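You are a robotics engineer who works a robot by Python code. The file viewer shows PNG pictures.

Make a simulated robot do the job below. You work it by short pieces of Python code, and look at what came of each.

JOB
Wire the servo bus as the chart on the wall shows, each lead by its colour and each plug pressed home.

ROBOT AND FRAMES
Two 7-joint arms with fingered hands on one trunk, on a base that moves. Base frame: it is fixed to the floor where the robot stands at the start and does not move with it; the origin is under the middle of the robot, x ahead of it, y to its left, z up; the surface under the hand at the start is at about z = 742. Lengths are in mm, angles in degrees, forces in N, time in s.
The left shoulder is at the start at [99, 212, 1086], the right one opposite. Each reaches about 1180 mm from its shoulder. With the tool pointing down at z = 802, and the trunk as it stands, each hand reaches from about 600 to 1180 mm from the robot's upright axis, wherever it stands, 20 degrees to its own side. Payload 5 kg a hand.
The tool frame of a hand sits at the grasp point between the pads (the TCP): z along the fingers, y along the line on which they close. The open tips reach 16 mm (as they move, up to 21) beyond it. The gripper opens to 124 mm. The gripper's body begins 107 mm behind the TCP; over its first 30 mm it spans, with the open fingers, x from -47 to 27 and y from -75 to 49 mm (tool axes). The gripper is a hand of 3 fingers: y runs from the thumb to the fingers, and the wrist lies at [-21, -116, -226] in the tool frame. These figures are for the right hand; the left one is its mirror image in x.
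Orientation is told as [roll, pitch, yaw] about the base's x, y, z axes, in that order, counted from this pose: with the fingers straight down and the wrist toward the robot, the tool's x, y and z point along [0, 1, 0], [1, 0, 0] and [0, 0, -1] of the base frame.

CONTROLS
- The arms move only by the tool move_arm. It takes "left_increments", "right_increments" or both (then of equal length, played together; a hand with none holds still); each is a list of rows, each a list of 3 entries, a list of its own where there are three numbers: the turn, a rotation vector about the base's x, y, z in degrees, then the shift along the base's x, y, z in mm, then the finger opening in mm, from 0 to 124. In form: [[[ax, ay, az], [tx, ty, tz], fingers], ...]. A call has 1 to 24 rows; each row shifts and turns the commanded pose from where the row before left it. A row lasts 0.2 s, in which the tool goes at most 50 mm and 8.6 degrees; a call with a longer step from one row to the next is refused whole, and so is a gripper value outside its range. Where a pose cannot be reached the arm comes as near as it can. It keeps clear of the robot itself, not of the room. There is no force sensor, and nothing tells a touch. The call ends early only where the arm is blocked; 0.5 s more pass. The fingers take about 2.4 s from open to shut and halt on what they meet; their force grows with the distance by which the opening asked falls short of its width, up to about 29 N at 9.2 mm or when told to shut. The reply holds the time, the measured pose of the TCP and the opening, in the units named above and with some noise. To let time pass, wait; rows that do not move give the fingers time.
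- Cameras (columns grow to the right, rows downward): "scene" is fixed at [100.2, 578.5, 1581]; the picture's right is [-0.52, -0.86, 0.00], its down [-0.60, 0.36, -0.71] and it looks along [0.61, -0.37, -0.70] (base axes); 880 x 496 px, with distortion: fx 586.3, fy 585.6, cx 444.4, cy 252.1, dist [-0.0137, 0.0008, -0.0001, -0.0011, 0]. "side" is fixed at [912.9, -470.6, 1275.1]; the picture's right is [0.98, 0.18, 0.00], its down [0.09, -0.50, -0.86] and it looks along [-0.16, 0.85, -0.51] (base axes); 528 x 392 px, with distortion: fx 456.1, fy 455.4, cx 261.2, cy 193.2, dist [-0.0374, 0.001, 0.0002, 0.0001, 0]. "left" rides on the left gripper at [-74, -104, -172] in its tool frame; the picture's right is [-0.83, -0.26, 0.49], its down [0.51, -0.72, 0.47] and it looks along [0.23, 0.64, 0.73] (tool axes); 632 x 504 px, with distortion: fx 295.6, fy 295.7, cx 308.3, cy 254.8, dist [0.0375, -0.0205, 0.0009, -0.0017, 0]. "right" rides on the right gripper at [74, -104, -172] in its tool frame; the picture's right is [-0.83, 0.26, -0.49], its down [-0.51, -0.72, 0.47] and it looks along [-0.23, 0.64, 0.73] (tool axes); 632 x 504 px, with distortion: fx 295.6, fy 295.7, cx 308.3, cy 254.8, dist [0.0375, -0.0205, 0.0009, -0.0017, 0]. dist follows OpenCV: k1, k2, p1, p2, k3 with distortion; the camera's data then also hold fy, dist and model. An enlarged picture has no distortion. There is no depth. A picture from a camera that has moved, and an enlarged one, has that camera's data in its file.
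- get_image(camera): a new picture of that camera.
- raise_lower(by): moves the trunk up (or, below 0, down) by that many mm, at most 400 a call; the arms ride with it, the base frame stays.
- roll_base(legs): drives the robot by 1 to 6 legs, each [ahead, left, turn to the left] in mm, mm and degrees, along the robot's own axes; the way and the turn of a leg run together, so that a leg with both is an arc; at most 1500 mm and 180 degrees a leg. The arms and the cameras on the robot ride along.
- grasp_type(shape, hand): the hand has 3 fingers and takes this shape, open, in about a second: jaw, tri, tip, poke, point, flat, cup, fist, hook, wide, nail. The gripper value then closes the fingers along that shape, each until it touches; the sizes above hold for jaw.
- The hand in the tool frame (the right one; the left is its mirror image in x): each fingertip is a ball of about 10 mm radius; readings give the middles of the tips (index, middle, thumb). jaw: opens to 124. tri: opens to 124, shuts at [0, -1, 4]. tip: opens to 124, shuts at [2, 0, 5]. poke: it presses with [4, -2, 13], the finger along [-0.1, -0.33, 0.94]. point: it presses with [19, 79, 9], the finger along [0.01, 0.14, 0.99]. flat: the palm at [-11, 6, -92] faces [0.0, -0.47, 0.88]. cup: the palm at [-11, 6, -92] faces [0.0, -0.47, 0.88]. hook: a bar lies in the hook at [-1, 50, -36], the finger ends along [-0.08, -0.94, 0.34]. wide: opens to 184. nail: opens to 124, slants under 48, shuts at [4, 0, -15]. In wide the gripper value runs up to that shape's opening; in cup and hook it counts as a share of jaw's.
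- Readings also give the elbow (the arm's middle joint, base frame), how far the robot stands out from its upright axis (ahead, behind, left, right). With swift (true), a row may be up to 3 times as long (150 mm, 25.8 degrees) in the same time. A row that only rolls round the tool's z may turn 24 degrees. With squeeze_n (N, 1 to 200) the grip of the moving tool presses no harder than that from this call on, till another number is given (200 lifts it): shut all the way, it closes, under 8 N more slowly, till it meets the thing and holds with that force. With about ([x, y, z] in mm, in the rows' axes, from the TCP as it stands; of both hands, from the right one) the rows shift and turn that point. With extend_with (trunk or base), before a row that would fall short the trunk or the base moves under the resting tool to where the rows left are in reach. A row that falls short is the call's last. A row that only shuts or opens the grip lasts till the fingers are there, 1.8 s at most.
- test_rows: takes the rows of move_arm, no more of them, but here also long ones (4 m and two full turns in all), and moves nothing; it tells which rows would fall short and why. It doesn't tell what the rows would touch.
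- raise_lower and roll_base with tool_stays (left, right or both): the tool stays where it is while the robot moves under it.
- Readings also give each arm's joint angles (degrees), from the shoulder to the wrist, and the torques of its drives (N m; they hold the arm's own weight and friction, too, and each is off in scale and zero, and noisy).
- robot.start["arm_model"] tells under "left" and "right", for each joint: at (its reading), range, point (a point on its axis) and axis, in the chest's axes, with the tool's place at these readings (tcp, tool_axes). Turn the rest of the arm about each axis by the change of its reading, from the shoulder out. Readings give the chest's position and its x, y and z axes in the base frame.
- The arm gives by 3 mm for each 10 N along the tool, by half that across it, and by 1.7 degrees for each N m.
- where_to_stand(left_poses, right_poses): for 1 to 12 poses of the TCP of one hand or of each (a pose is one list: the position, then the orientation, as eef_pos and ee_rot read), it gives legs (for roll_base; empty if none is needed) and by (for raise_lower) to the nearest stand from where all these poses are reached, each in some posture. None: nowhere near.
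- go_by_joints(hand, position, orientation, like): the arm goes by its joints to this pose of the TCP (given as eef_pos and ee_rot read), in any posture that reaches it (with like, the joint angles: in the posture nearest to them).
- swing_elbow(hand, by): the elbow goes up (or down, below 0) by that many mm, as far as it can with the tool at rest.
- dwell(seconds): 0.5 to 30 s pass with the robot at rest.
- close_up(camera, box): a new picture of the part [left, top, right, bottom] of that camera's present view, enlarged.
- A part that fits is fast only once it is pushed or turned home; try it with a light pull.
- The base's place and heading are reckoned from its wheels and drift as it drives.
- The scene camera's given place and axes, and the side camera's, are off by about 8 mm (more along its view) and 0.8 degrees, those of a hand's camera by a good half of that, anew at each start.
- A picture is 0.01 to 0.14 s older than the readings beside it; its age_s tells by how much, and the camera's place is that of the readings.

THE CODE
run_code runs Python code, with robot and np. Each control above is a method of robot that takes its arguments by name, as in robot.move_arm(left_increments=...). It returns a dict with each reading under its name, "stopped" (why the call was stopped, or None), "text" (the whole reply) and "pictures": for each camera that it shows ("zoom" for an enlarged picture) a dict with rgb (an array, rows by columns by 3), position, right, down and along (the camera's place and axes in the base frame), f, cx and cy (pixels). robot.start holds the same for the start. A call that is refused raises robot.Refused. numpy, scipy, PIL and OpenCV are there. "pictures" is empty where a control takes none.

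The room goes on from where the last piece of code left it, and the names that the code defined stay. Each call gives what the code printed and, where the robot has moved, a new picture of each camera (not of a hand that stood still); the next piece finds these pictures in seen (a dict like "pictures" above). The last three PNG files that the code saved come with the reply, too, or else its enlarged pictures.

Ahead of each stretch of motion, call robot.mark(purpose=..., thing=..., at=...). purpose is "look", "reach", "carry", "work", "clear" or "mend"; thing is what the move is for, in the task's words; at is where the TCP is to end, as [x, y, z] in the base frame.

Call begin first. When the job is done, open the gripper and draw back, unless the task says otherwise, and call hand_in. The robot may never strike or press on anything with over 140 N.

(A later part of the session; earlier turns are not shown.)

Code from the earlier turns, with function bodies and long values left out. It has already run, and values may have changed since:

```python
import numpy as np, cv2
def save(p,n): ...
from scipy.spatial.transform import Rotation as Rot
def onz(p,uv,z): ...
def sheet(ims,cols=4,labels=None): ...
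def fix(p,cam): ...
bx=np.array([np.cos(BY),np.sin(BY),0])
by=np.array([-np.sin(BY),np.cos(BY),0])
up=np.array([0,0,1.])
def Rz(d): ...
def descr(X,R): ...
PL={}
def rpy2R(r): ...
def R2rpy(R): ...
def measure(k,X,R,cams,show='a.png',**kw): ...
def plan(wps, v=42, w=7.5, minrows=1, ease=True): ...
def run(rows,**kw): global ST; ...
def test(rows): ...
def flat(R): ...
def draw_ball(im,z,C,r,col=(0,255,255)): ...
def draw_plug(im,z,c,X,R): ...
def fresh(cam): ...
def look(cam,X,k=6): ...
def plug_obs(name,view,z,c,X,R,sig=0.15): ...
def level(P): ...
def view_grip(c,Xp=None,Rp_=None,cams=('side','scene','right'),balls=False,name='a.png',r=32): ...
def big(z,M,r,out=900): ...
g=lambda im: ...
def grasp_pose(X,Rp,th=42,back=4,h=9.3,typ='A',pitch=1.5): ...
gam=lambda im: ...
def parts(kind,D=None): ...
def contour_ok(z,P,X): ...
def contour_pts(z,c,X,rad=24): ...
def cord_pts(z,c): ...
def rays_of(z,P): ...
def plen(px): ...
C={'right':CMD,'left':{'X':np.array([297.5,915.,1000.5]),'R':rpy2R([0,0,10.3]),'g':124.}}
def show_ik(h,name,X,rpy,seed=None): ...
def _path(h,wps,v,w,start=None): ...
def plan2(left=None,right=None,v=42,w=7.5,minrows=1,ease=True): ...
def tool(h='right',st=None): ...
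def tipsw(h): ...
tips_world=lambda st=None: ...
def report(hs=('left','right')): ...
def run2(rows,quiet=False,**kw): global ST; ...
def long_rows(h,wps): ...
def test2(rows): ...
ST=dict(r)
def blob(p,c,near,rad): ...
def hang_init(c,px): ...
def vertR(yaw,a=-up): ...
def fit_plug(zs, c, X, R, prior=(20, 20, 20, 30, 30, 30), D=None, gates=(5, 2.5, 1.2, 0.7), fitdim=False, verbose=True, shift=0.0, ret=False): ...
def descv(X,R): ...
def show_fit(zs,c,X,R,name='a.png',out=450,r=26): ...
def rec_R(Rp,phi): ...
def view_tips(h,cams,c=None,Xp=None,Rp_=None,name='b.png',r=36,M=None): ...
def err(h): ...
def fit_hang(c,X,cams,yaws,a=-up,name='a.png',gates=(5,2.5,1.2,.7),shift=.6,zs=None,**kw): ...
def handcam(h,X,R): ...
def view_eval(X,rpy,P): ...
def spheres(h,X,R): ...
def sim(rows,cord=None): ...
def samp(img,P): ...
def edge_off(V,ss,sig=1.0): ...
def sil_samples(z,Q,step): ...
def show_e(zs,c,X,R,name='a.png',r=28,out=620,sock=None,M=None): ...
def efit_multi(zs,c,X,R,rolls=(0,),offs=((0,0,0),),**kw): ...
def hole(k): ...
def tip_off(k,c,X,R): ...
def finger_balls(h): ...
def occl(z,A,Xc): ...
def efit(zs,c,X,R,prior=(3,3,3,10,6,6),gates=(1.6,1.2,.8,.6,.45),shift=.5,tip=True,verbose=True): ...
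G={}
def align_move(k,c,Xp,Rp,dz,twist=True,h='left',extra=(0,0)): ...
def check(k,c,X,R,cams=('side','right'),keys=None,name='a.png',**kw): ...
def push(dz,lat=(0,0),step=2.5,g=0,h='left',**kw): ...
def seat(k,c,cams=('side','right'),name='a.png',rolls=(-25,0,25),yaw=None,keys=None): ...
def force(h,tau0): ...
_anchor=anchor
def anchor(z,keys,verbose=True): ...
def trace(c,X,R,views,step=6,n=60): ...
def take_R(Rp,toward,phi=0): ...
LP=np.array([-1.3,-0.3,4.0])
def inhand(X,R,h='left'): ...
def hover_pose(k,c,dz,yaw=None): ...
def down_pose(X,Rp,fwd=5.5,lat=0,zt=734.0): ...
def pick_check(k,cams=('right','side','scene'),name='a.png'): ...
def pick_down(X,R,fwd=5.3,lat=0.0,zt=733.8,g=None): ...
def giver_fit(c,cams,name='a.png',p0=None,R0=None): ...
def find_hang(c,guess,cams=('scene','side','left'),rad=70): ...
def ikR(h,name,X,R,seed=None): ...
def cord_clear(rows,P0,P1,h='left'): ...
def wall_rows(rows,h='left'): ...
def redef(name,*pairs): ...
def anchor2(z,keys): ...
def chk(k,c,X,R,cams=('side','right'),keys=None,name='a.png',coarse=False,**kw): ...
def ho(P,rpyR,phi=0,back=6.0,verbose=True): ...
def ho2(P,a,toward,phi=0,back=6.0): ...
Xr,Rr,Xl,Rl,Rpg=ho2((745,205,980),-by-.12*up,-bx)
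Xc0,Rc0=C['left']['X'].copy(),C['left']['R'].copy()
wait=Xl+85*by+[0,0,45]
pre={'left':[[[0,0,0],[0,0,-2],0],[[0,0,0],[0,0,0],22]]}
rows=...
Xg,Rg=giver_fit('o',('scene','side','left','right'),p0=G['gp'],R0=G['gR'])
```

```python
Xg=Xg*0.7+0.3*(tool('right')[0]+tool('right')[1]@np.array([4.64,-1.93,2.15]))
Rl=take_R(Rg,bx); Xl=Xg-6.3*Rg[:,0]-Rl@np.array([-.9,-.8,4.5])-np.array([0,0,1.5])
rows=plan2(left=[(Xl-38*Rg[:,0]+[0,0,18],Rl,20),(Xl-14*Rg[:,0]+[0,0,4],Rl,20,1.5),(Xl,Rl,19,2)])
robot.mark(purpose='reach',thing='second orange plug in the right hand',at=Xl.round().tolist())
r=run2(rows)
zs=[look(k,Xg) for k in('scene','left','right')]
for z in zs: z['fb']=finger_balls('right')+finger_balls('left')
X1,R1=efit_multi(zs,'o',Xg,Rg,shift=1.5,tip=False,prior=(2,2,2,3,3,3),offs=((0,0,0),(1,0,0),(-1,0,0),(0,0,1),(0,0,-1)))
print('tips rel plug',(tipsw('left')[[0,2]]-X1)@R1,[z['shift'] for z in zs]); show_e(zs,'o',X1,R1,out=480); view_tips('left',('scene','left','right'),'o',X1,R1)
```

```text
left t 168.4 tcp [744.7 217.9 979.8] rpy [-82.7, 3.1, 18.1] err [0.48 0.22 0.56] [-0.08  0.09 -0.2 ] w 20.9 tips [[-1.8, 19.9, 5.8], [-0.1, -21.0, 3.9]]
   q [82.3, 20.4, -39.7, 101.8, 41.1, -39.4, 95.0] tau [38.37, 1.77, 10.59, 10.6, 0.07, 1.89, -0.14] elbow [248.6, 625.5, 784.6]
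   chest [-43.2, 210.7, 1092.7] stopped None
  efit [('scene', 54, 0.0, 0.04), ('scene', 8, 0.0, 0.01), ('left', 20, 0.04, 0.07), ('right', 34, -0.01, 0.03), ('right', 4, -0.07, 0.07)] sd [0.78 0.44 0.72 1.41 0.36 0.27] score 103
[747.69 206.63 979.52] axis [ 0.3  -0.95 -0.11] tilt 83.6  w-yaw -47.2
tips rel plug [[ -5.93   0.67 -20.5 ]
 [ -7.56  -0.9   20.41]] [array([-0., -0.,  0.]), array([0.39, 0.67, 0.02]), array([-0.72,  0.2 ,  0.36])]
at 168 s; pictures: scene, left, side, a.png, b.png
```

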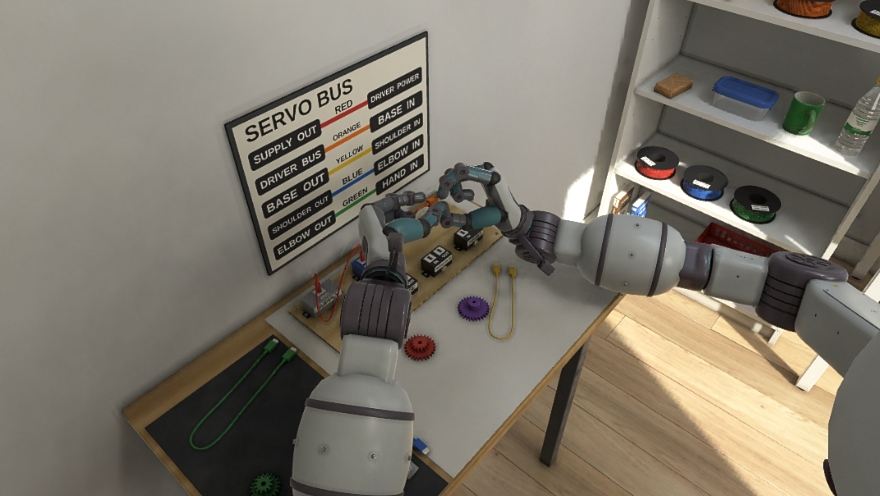

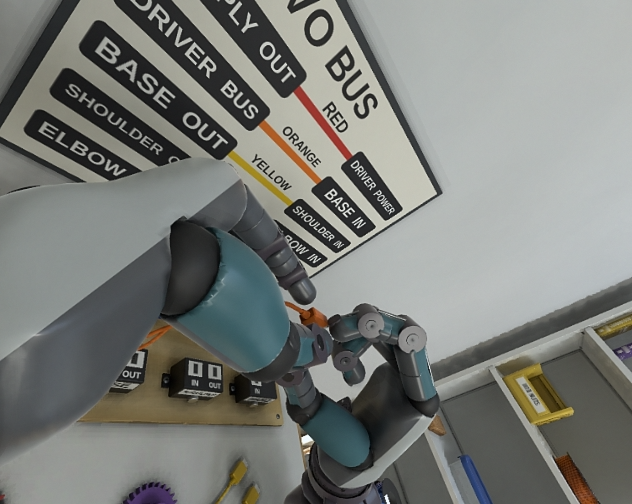

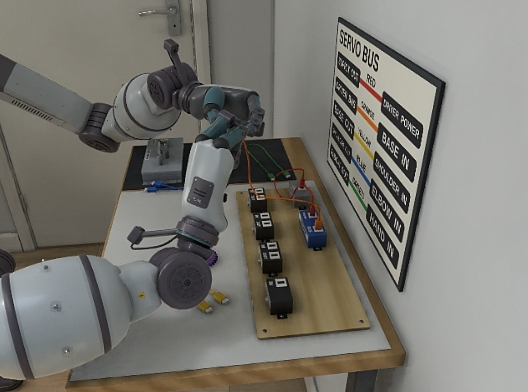

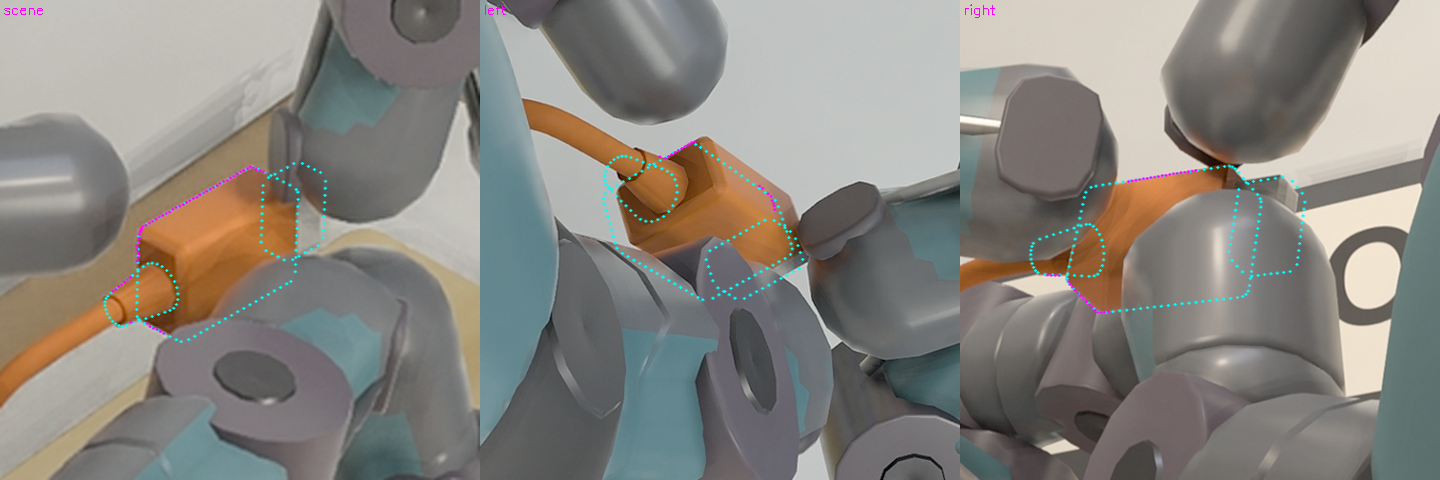

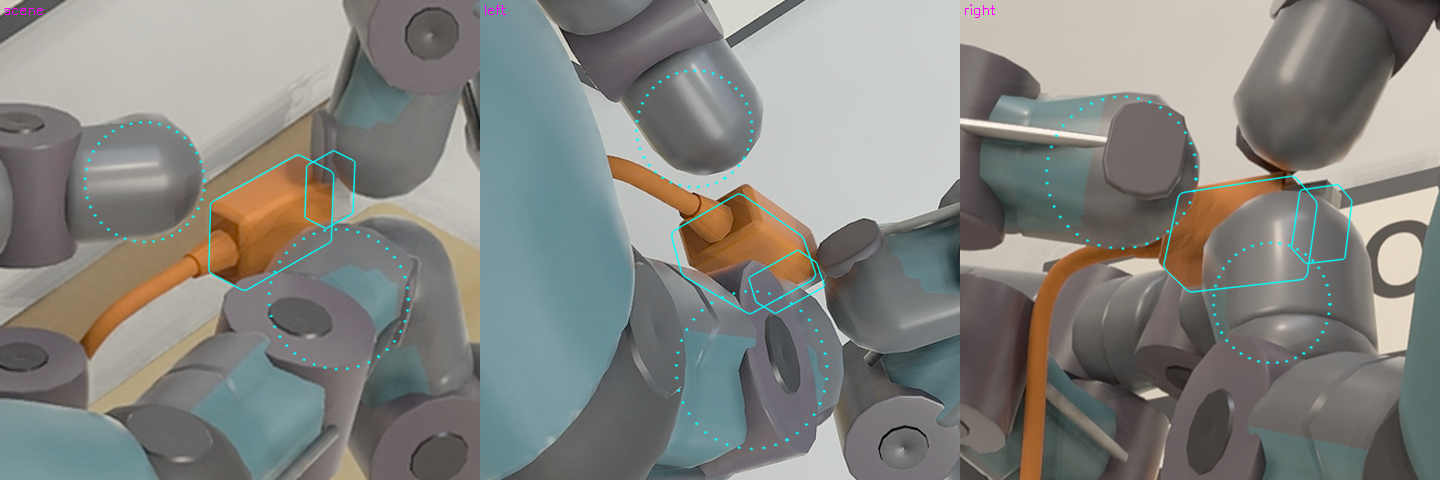

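```python
r=run2({'left':[[[0,0,0],[0,0,0],0]]},squeeze_n=14)
print(PL)
ps=fix(fresh('scene'),'scene')
Y=[onz(ps,uv,747) for uv in((497,269),(512,271))]; print(Y)
M=(Y[0]+Y[1])/2; ims=[]; zy=[]
for cam in('scene','left','side'):
    z=look(cam,M); zy.append(z); s=z['f']/np.linalg.norm(M-z['position']); ims.append(gam(big(z,M,int(45*s),500)['rgb']))
save(sheet(ims,3),'a.png')
view_tips('left',('scene','left','right'),'o',X1,R1)
```

```text
left t 170.0 tcp [744.3 218.1 980. ] rpy [-82.7, 3.1, 18.1] err [0.08 0.42 0.76] [-0.08  0.09 -0.2 ] w 1.1 tips [[-3.4, 10.6, 6.5], [1.3, -10.7, 3.8]]
   q [82.3, 20.4, -39.6, 101.8, 41.1, -39.4, 95.0] tau [38.9, 3.46, 10.52, 9.18, 0.17, 1.77, -0.22] elbow [249.1, 628.1, 780.5]
   chest [-43.3, 210.8, 1092.7] stopped None
{'y1': (array([745.71,  62.87, 747.51]), array([[ 0.99,  0.15,  0.  ],
       [-0.15,  0.99, -0.  ],
       [-0.  ,  0.  ,  1.  ]])), 'y2': (array([741.48,  22.19, 747.45]), array([[ 0.99,  0.12,  0.  ],
       [-0.12,  0.99, -0.  ],
       [-0.  ,  0.  ,  1.  ]])), 'o1': (array([671.8 , -13.72, 748.03]), array([[ 0.52,  0.85,  0.  ],
       [-0.85,  0.52, -0.  ],
       [-0.  ,  0.  ,  1.  ]])), 'o2': (array([636.47, -35.26, 747.43]), array([[ 0.53,  0.85, -0.  ],
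       [-0.85,  0.53, -0.  ],
       [ 0.  ,  0.  ,  1.  ]])), 'r1': (array([554.57, 175.1 , 748.5 ]), array([[-0.09,  1.  ,  0.  ],
       [-1.  , -0.09,  0.  ],
       [ 0.  , -0.  ,  1.  ]])), 'r2': (array([518.43, 191.48, 748.55]), array([[-0.27,  0.96,  0.  ],
       [-0.96, -0.27,  0.01],
       [ 0.01,  0.  ,  1.  ]])), 'b1': (array([492.49, 374.83, 750.4 ]), array([[-0.97,  0.24,  0.08],
       [-0.25, -0.91, -0.32],
       [-0.  , -0.33,  0.94]])), 'b2': (array([501.53, 396.37, 749.34]), array([[-0.97, -0.11, -0.19],
       [ 0.07, -0.97,  0.22],
       [-0.21,  0.21,  0.95]])), 'g1': (array([755.96, 486.84, 749.66]), array([[ 0.51,  0.86, -0.06],
       [-0.86,  0.51, -0.02],
       [ 0.01,  0.06,  1.  ]])), 'g2': (array([789.67, 507.76, 749.54]), array([[ 0.51,  0.86, -0.04],
       [-0.86,  0.51,  0.01],
       [ 0.02,  0.03,  1.  ]]))}
[array([746.44,  59.79, 747.  ]), array([726.54,  37.19, 747.  ])]
at 170 s; pictures: scene, left, side, a.png, b.png
```

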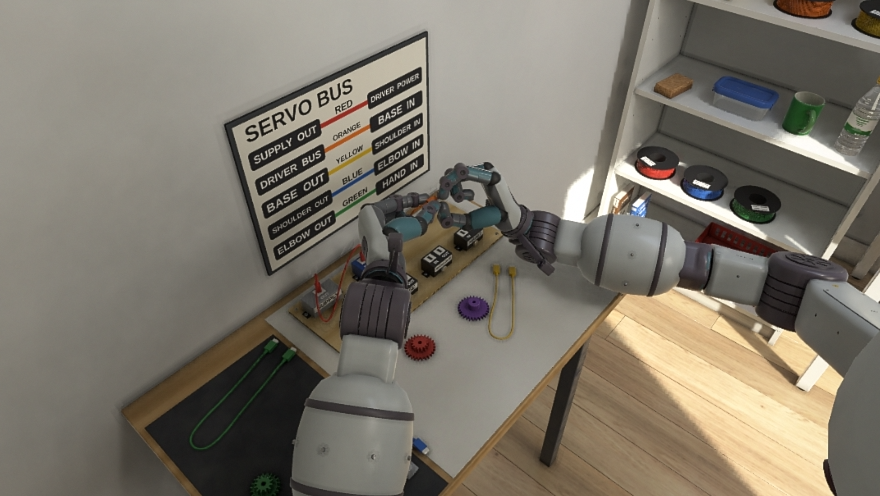

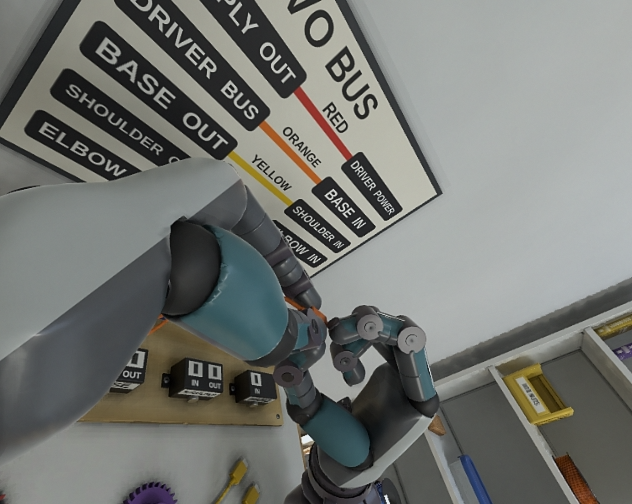

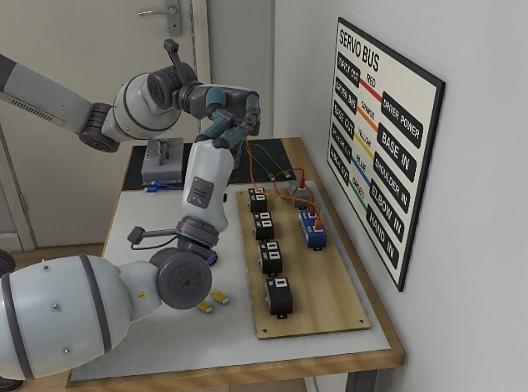

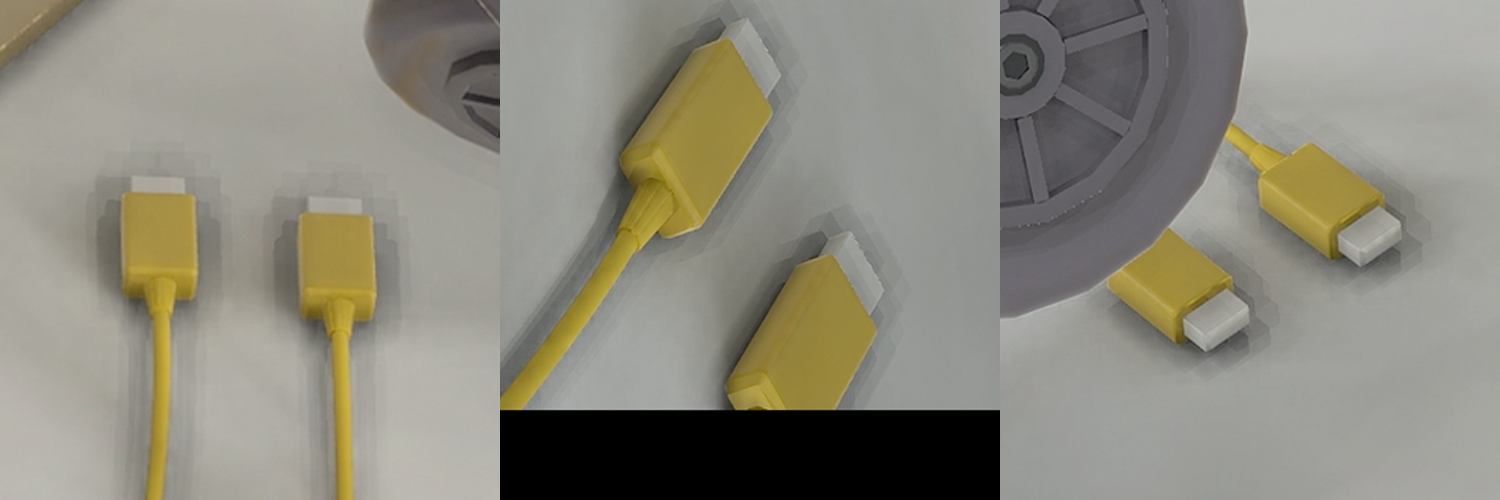

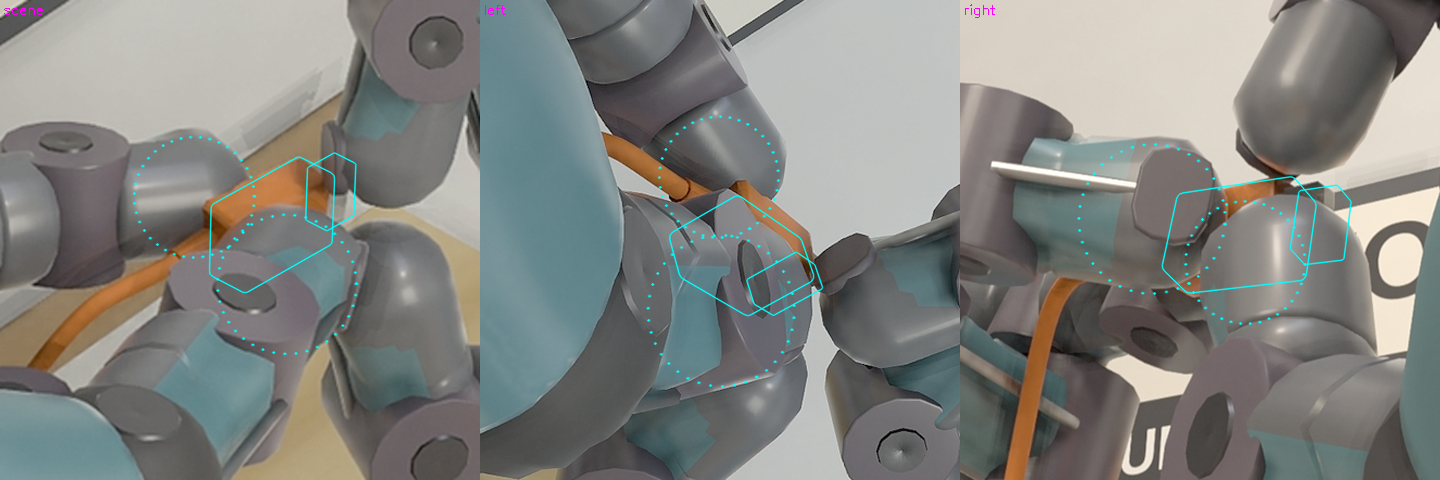

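```python
for k,P in(('y1',Y[0]),('y2',Y[1])):
    X,R=fit_plug([zy[0],zy[2]] if k=='y1' else [zy[0],zy[1]],'y',P,Rz(-35),prior=(5,5,.5,1,1,15),verbose=False,shift=2,gates=(3,2,1.2,.7))
    X,R=efit_multi(zy if k=='y1' else zy[:2],'y',X,R,shift=2,prior=(2,2,.3,1,1,5)); PL[k]=(X,R); print(k,descr(X,R))
print('y2 rel y1',(PL['y2'][0]-PL['y1'][0])@PL['y1'][1]); show_e(zy,'y',*PL['y1'],out=400)
T=tipsw('left'); Rtw=Rot.from_rotvec(np.radians(0)*R1[:,0]).as_matrix()@R1
inhand(X1,Rtw); print(G['pt'],G['Rt'])
Ph,Rh=hover_pose('bin','o',8); print(Ph,R2rpy(Rh))
Py,Ry=down_pose(*PL['y1'],fwd=4); Phov=Py+24*PL['y1'][1][:,0]+[0,0,26]; print(Phov,R2rpy(Ry))
view_eval(Phov,R2rpy(Ry),hole('bin')+[0,0,5])
```

```text
efit [('scene', 101, 0.04, 0.08), ('scene', 31, 0.31, 0.31), ('scene', 8, 0.12, 0.12), ('left', 80, 0.02, 0.04), ('left', 54, 0.06, 0.16), ('left', 21, 0.07, 0.07), ('side', 103, 0.04, 0.07), ('side', 40, 0.45, 0.45), ('side', 10, 0.35, 0.35)] sd [0.05 0.05 0.06 0.35 0.16 0.08] score 285
[745.57  62.16 747.46] axis [ 0.83 -0.55 -0.02] tilt 89.0  w-yaw 56.6
y1 [745.57  62.16 747.46] head -33.5 pitch -1.0 roll -2.3
  efit [('scene', 92, -0.02, 0.07), ('scene', 30, 0.08, 0.08), ('scene', 6, 0.01, 0.03), ('left', 92, -0.0, 0.05), ('left', 56, 0.03, 0.11)] sd [0.21 0.18 0.27 0.42 0.2  0.12] score 198
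[725.76  37.35 746.56] axis [ 0.82 -0.57 -0.05] tilt 87.4  w-yaw 55.5
y2 [725.76  37.35 746.56] head -34.6 pitch -2.6 roll -1.8
y2 rel y1 [ -2.81 -31.56  -2.23]
[-1.03 -0.32 11.93] [[-0.02 -1.    0.  ]
 [-0.01 -0.   -1.  ]
 [ 1.   -0.02 -0.01]]
[783.69 271.27 815.87] [  0.9   -0.42 -71.88]
[773.2   44.85 759.59] [ 0.    0.   56.51]
[773.2   44.85 759.59] [ 0.    0.   56.51] px [277.45  83.07] dist 335 elev 26 az(from front) 47 cord span 221
at 170 s; pictures: a.png
```

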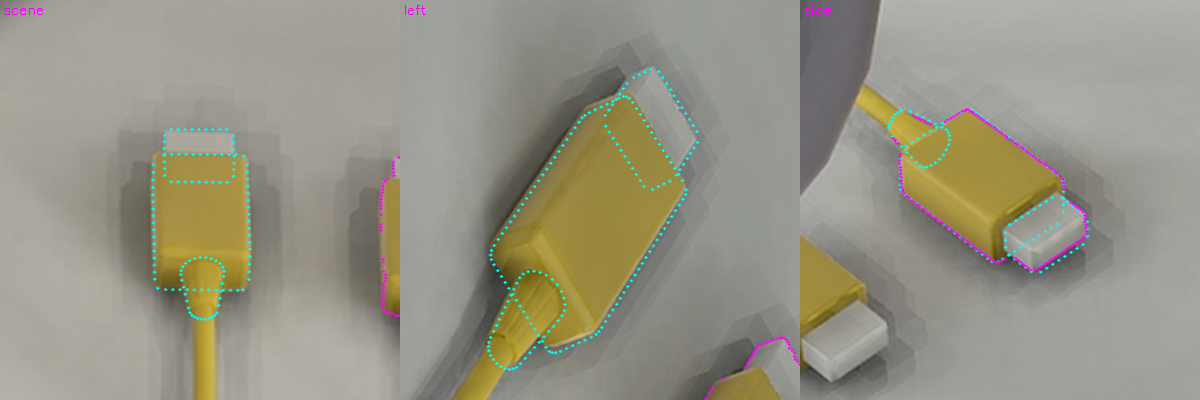

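```python
print('board front edge bx',onz(ps,(502,236),753)@bx, onz(ps,(420,305),753)@bx)
Phov=Py+14*PL['y1'][1][:,0]+[0,0,30]
g0=C['right']['g']; C['right']['g']=20
a=R1[:,0]
rows=plan2(right=[(C['right']['X']+35*a+[0,0,-2],C['right']['R'],20,2),(np.array([770,70,900.]),rpy2R([0,-35,62]),19),(Phov+[0,0,25],Ry,18),(Phov,Ry,18,1.5)],
           left=[(C['left']['X']-6*a,C['left']['R'],0,2.5),(np.array([745,285,925.]),rpy2R([-30,-8,-25]),0),(Ph+[0,0,35]-8*bx+8*by,Rh,0),(Ph,Rh,0,2)])
sim(rows,cord=[hole('bus')+[0,0,27],('left',[0,0,-5])]); C['right']['g']=g0; test2(rows)
```

```text
board front edge bx 776.6639907711369 775.7712432264659
23 rows; hands apart [29, 42, 58, 74, 89, 106, 122, 138, 151, 159, 163, 164, 161, 157, 152, 149, 146, 141, 134, 127, 124, 122, 120] 
 wall min 78 lowest 768 cord span [229, 230, 230, 230, 228, 224, 220, 216, 211, 207, 202, 197, 192, 185, 178, 169, 160, 150, 140, 131, 121, 114, 111]
every row is in reach
left fingertips at the last pose, as now bent (base frame): [[784.0, 260.0, 811.0], [794.0, 279.0, 886.0], [781.0, 282.0, 814.0]]
right fingertips at the last pose, as now bent (base frame): [[766.0, 64.0, 778.0], [774.0, 41.0, 832.0], [755.0, 40.0, 779.0]]
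at 170 s; pictures: scene, side
```

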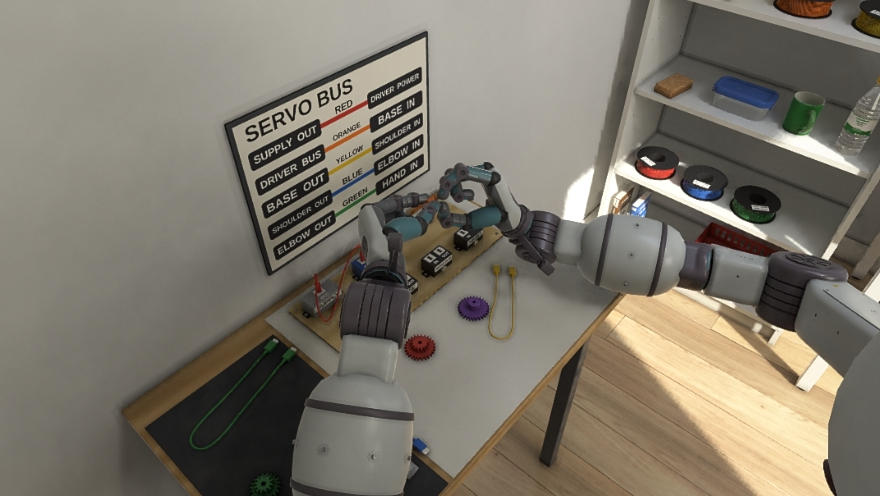

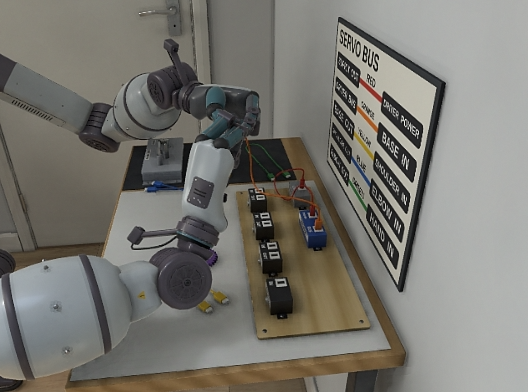

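```python
robot.mark(purpose='carry',thing='second orange plug to BASE IN',at=Ph.round().tolist())
run2({'right':[[[0,0,0],[0,0,0],20]]},quiet=True)
r=run2(rows)
Xp,Rp=chk('bin','o',*G['exp'],keys=['bin','bout'],coarse=True,rolls=(-14,0,14)); TAU0=np.array(ST['left_joint torques'])
```

```text
left t 177.0 tcp [783.6 270.1 817.2] rpy [0.9, -0.2, -72.0] err [-0.09 -1.17  1.33] [ 0.2   0.07 -0.12] w 0.7 tips [[-3.4, 10.6, 6.5], [0.9, -10.2, 3.4]]
   q [111.3, 13.5, -64.5, 60.2, 90.3, -72.1, -43.0] tau [48.82, 0.97, 12.67, 5.82, 1.22, 0.88, 0.06] elbow [370.1, 582.5, 974.0]
right t 177.0 tcp [765.3  51.4 763.7] rpy [0.0, 0.1, 56.4] err [ 0.44  1.04 -0.06] [-0.08  0.06 -0.11] w 17.5 tips [[5.1, 18.5, -14.5], [3.1, -19.5, -15.7]]
   q [144.7, 50.9, -129.7, 86.9, -56.5, 31.7, 149.4] tau [29.34, -3.38, 20.45, -1.71, 0.58, -0.78, 0.22] elbow [380.6, -285.2, 1163.0]
   chest [-43.6, 210.8, 1093.7] stopped None
anchor side 0.01 -0.04 mm n 112 mad 0.11 px
coarse right [1. 1.]
anchor right 0.93 0.57 mm n 112 mad 0.14 px
  efit [('side', 25, -0.0, 0.05), ('right', 18, 0.01, 0.06), ('right', 12, 0.12, 0.29)] sd [0.33 0.74 0.2  2.25 2.39 1.92] score 33
[782.94 270.09 803.39] axis [ 0.01  0.1  -0.99] tilt 5.8  w-yaw -165.4
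tip rel. socket (bx,by,up): 0.37 0.43 7.54  axis lean (bx,by) deg: 2.2 5.4  twist -3.4
tips rel plug [[-8.4, 1.8, -10.2], [-9.3, -1.3, 11.0]]
at 177 s; pictures: scene, right, left, side, a.png
```

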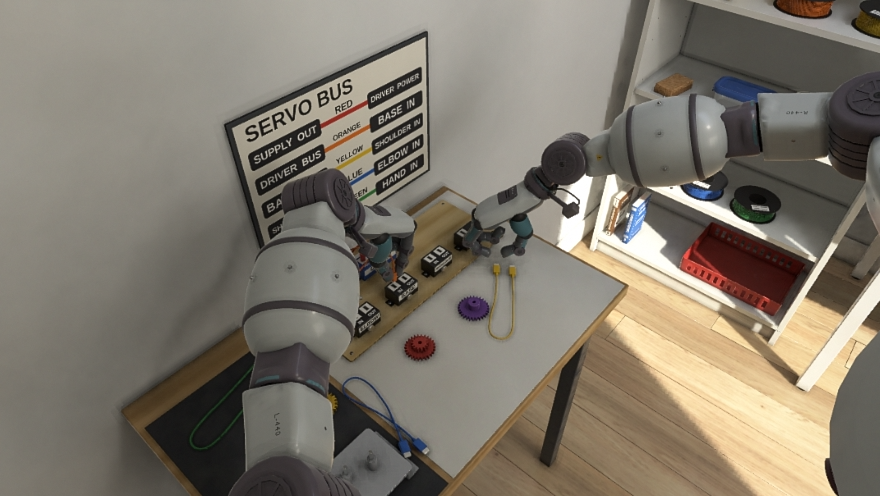

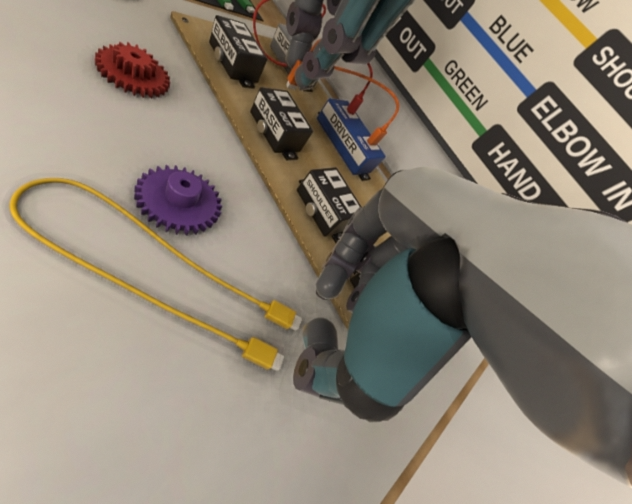

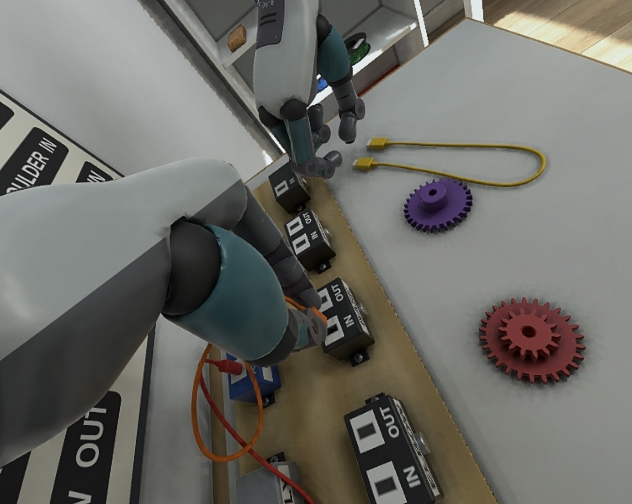

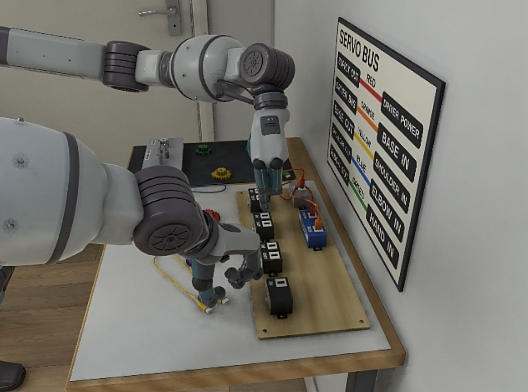

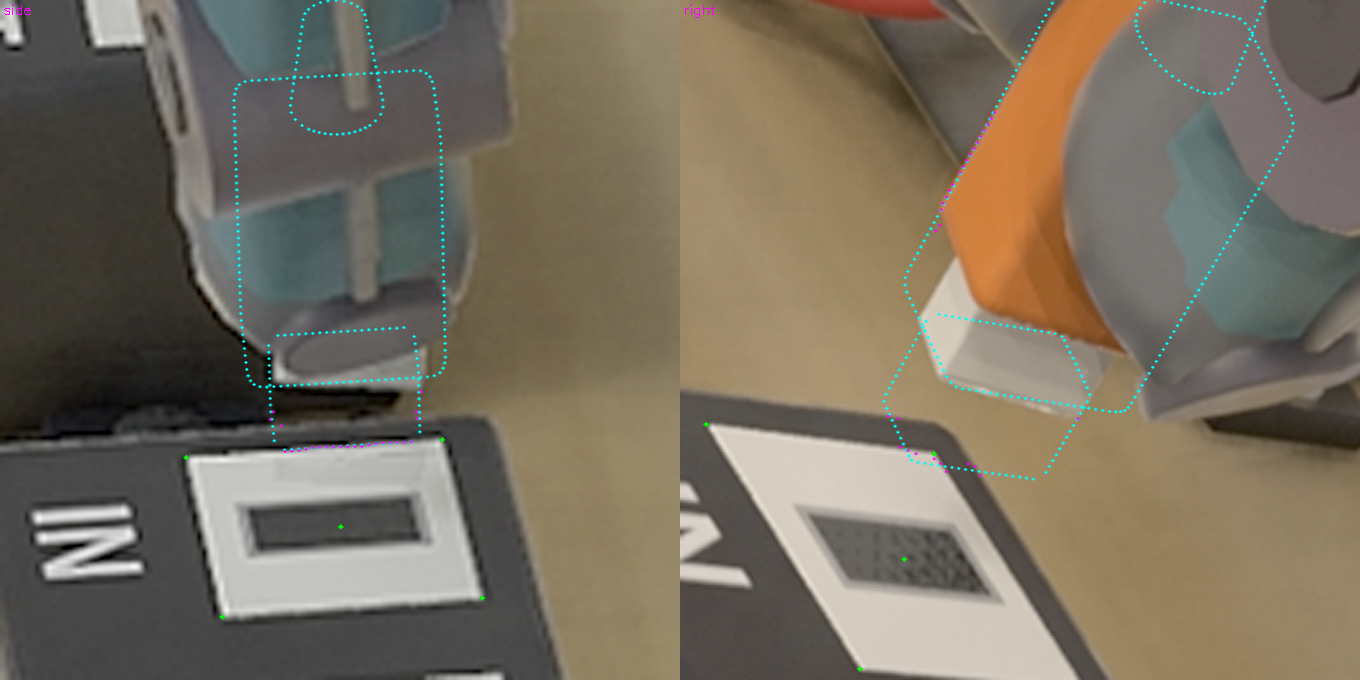

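```python
def refit(k,c,X,R,name='a.png',**kw):
    zs=G['zs']; kw.setdefault('prior',(4,4,4,10,8,8)); kw.setdefault('offs',((0,0,0),(0,1,0),(0,-1,0),(1,0,0),(-1,0,0),(0,0,1),(0,0,-1)))
    Xp,Rp=efit_multi(zs,c,X,R,**kw); tip_off(k,c,Xp,Rp); show_e(zs,c,Xp,Rp,sock=k,M=(Xp+hole(k))/2+[0,0,3],r=22,out=680 if len(zs)<3 else 520,name=name)
    print('tips rel plug',((tipsw('left')[[0,2]]-Xp)@Rp).round(1).tolist()); return Xp,Rp
zsn=look('scene',hole('bin')+[0,0,15]); _anchor(zsn,['bin','bout']); zsn['fb']=finger_balls('left'); G['zs'].append(zsn)
Xp,Rp=refit('bin','o',Xp+[0,0,5.5],Rp,rolls=(-10,0,10))
```

```text
anchor scene 0.02 0.03 mm n 110 mad 0.06 px
  efit [('side', 15, 0.02, 0.04), ('right', 30, 0.0, 0.01), ('right', 46, -0.03, 0.04), ('scene', 17, 0.0, 0.02), ('scene', 25, 0.13, 0.15), ('scene', 4, 0.02, 0.04)] sd [0.06 0.07 0.07 0.96 0.24 0.26] score 99
[783.75 270.48 807.8 ] axis [-0.03  0.1  -0.99] tilt 5.8  w-yaw -172.2
tip rel. socket (bx,by,up): 0.64 0.66 11.95  axis lean (bx,by) deg: -0.1 5.8  twist -10.2
tips rel plug [[-4.0, 1.6, -11.1], [-4.9, 1.2, 10.4]]
at 177 s; pictures: a.png
```

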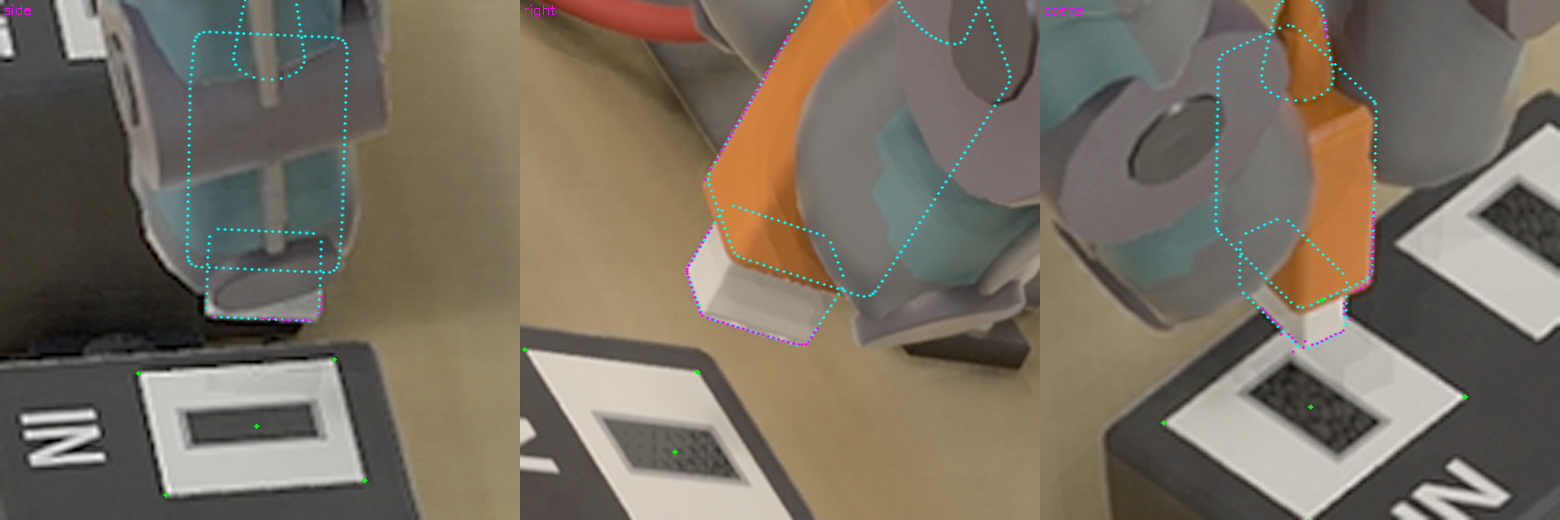

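```python
Pa,Ra=align_move('bin','o',Xp,Rp,2.2,extra=(-.3,0))
robot.mark(purpose='carry',thing='second orange plug to BASE IN',at=Pa.round().tolist())
r=run2(plan2(left=[(Pa,Ra,0,3)],w=5))
Xp,Rp=chk('bin','o',*G['exp'],cams=('side','right','scene'),keys=['bin','bout'],coarse=True); TAU0=np.array(ST['left_joint torques'])
```

```text
left t 178.3 tcp [781.3 274.2 806.3] rpy [1.0, -6.2, -61.8] err [-0.79  1.46  0.11] [ 0.07 -0.02 -0.16] w 0.7 tips [[-3.4, 10.6, 6.5], [0.9, -10.2, 3.4]]
   q [107.2, 18.2, -63.2, 68.9, 85.6, -63.0, -31.3] tau [49.13, 0.32, 13.83, 6.74, 1.27, 1.05, -0.16] elbow [350.2, 617.1, 944.9]
   chest [-43.7, 211.1, 1093.7] stopped None
anchor side 0.01 -0.03 mm n 98 mad 0.12 px
coarse right [2.33 2.33]
anchor right -0.29 -0.59 mm n 102 mad 0.11 px
anchor scene -0.06 -0.01 mm n 79 mad 0.05 px
  efit [('side', 30, 0.08, 0.09), ('right', 55, -0.03, 0.11), ('right', 44, -0.06, 0.07), ('right', 14, -0.05, 0.05), ('scene', 12, -0.06, 0.06), ('scene', 19, 0.19, 0.19), ('scene', 5, 0.02, 0.02)] sd [0.05 0.07 0.07 0.94 0.19 0.21] score 106
[782.37 272.47 797.8 ] axis [ 0.01  0.02 -1.  ] tilt 1.1  w-yaw -161.0
tip rel. socket (bx,by,up): 0.14 1.56 1.87  axis lean (bx,by) deg: 0.7 0.8  twist 1.0
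tips rel plug [[-3.3, 1.9, -9.6], [-3.9, 1.0, 11.8]]
at 178 s; pictures: scene, left, side, a.png
```

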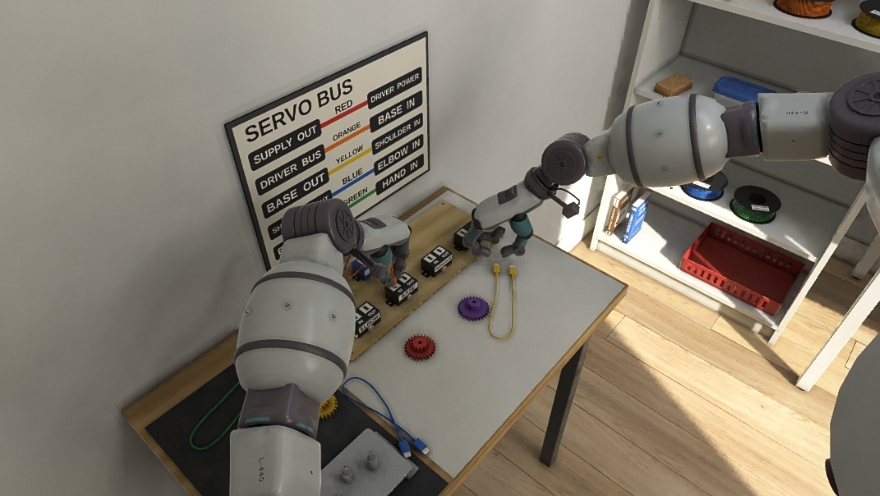

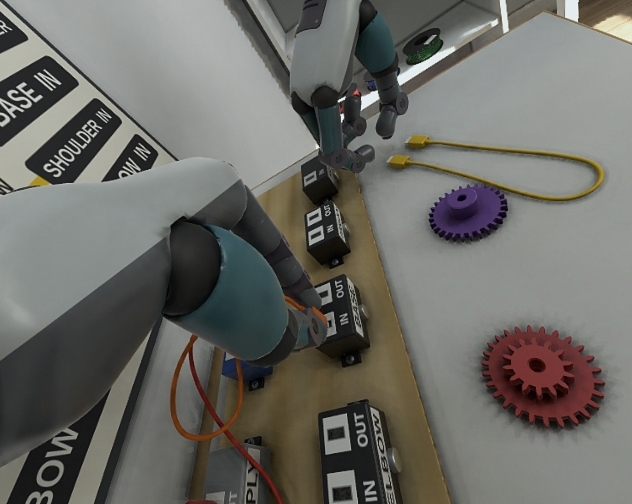

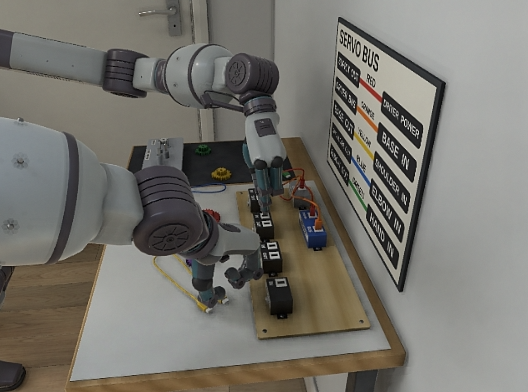

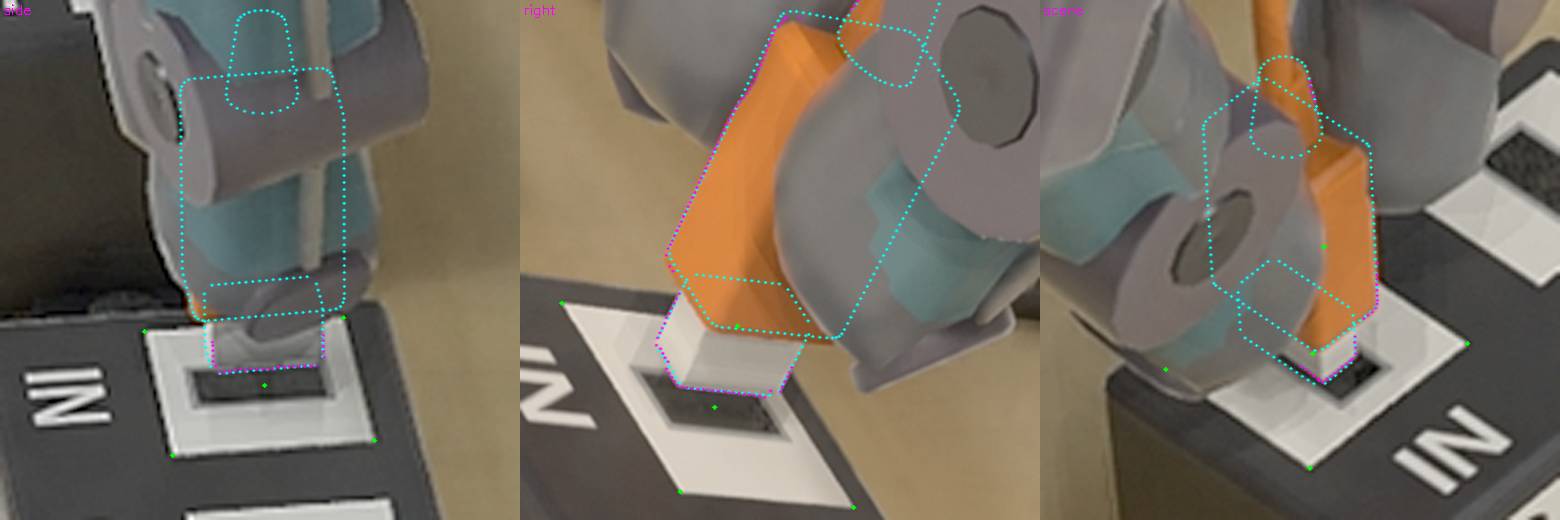

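```python
r=push(-1.2,(-.4,-1.5))
Xp,Rp=chk('bin','o',Xp-1.5*by-[0,0,1.2],Rp,cams=('side','right','scene'),keys=['bin','bout'],coarse=True)
```

```text
left t 179.1 tcp [782.9 271.5 805.9] rpy [1.0, -6.4, -61.6] err [0.73 0.31 0.91] [-0.11 -0.12  0.04] w 0.7 tips [[-3.4, 10.6, 6.5], [0.9, -10.2, 3.4]]
   q [107.2, 18.0, -63.2, 68.8, 85.5, -63.0, -31.4] tau [47.51, 1.65, 13.77, 6.96, 1.09, 1.27, 0.0] elbow [349.4, 616.8, 944.3]
   chest [-43.8, 211.1, 1093.7] stopped None
anchor side 0.02 -0.03 mm n 94 mad 0.11 px
coarse right [2.33 1.67]
anchor right -0.33 0.10 mm n 102 mad 0.17 px
anchor scene -0.06 -0.02 mm n 73 mad 0.04 px
  efit [('side', 26, 0.03, 0.07), ('right', 32, 0.0, 0.03), ('right', 43, 0.02, 0.05), ('right', 14, 0.01, 0.03), ('scene', 16, 0.0, 0.05), ('scene', 19, 0.06, 0.11), ('scene', 5, 0.03, 0.03)] sd [0.05 0.06 0.07 0.86 0.19 0.22] score 111
[782.82 270.68 797.29] axis [ 0.01  0.03 -1.  ] tilt 1.7  w-yaw -161.9
tip rel. socket (bx,by,up): 0.07 -0.08 1.37  axis lean (bx,by) deg: 0.8 1.5  twist 0.1
tips rel plug [[-3.6, 0.8, -10.8], [-3.8, 0.4, 10.6]]
at 179 s; pictures: scene, side, a.png
```

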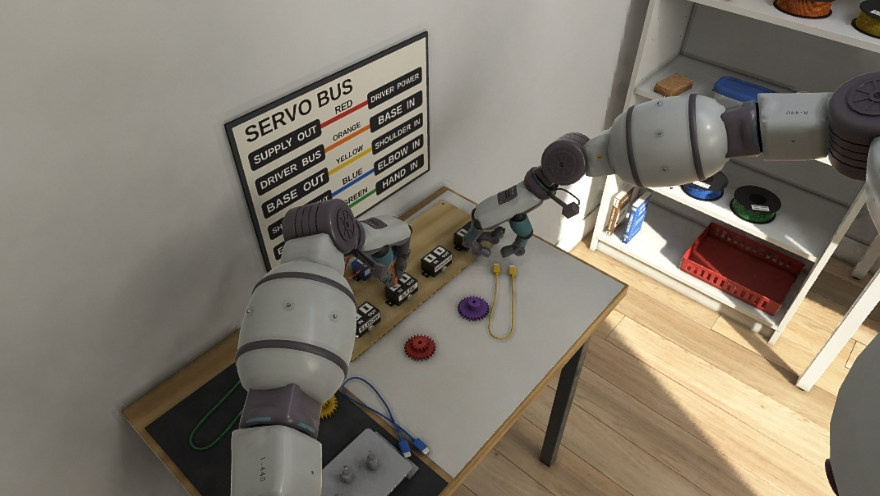

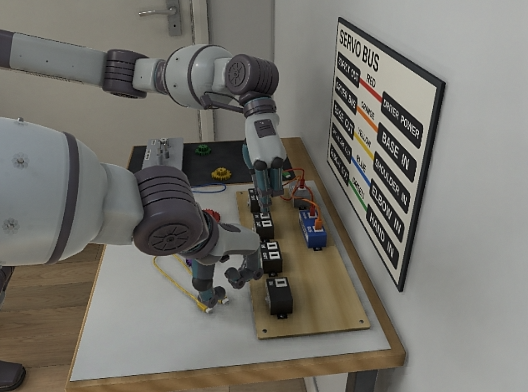

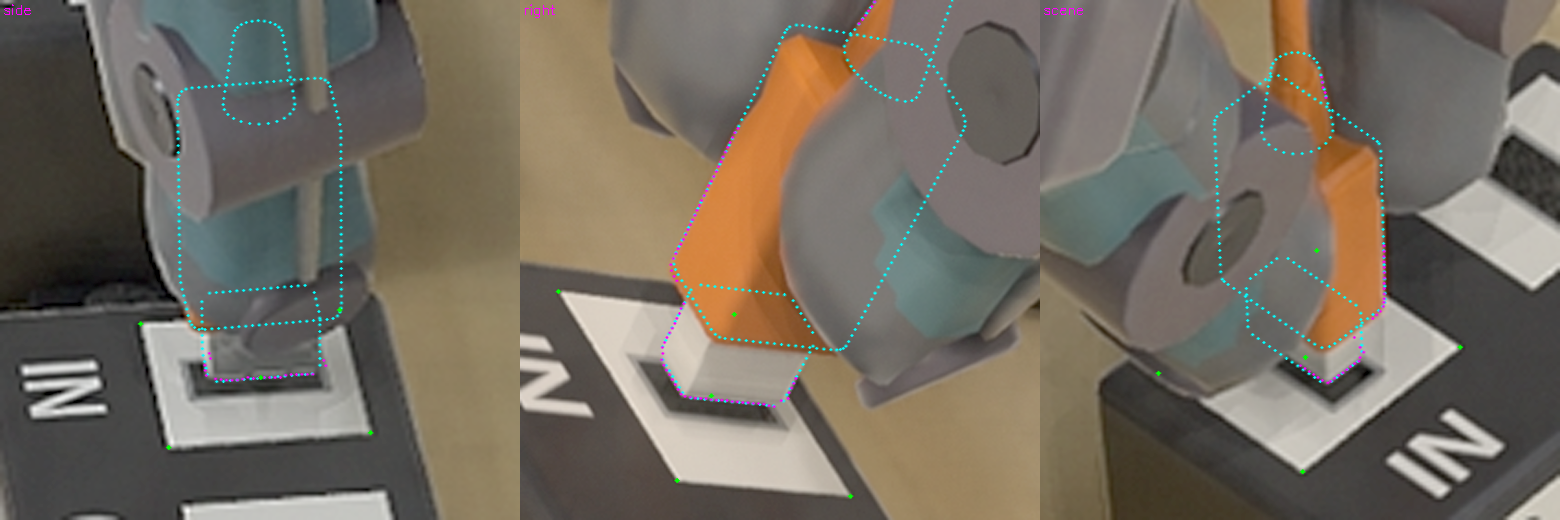

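```python
robot.mark(purpose='work',thing='orange plug into BASE IN',at=(C['left']['X']-[0,0,8]).round().tolist())
r=push(-6,(-.2,0),quiet=True); print('force',force('left',TAU0),err('left'))
r=push(-11,squeeze_n=18); print('force',force('left',TAU0))
Xp,Rp=chk('bin','o',hole('bin')+[0,0,11],vertR(18),cams=('side','right','scene'),keys=['bin','bout'],coarse=True,offs=((0,0,0),(0,0,2),(0,0,-1),(0,0,3.5)),tip=False,prior=(1,1,4,2,4,4)); print('front face',(Xp+10*Rp[:,0]-hole('bin'))[2])
```

```text
force [-0.88  0.94  4.09] [-0.38  0.27  5.01]
left t 181.7 tcp [782.3 271.2 796.4] rpy [1.1, -6.5, -61.7] err [0.32 0.07 8.41] [-0.15 -0.25 -0.05] w 1.1 tips [[-3.2, 10.7, 4.7], [1.8, -9.7, 3.6]]
   q [107.1, 18.2, -64.3, 68.7, 86.0, -61.7, -31.7] tau [38.24, 2.82, 7.53, 4.0, 0.23, -0.08, -0.11] elbow [345.5, 619.8, 941.2]
   chest [-45.2, 211.4, 1092.7] stopped None
force [-0.87  0.29 12.57]
anchor side 0.00 -0.04 mm n 67 mad 0.12 px
coarse right [0.33 0.67]
anchor right -0.18 -0.29 mm n 87 mad 0.09 px
anchor scene -0.06 -0.01 mm n 50 mad 0.05 px
  efit [('right', 45, 0.04, 0.1), ('right', 5, -0.12, 0.12), ('scene', 16, -0.0, 0.02), ('scene', 6, -0.01, 0.03)] sd [0.06 0.08 0.12 1.49 0.31 0.32] score 50
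[782.72 270.49 789.28] axis [-0.01  0.08 -1.  ] tilt 4.5  w-yaw 21.2
tip rel. socket (bx,by,up): -0.13 0.58 -6.60  axis lean (bx,by) deg: 0.7 4.4  twist 3.2
tips rel plug [[-4.4, -1.8, 10.3], [-1.7, 0.6, -10.4]]
front face -0.3238139789057186
at 182 s; pictures: scene, left, side, a.png
```

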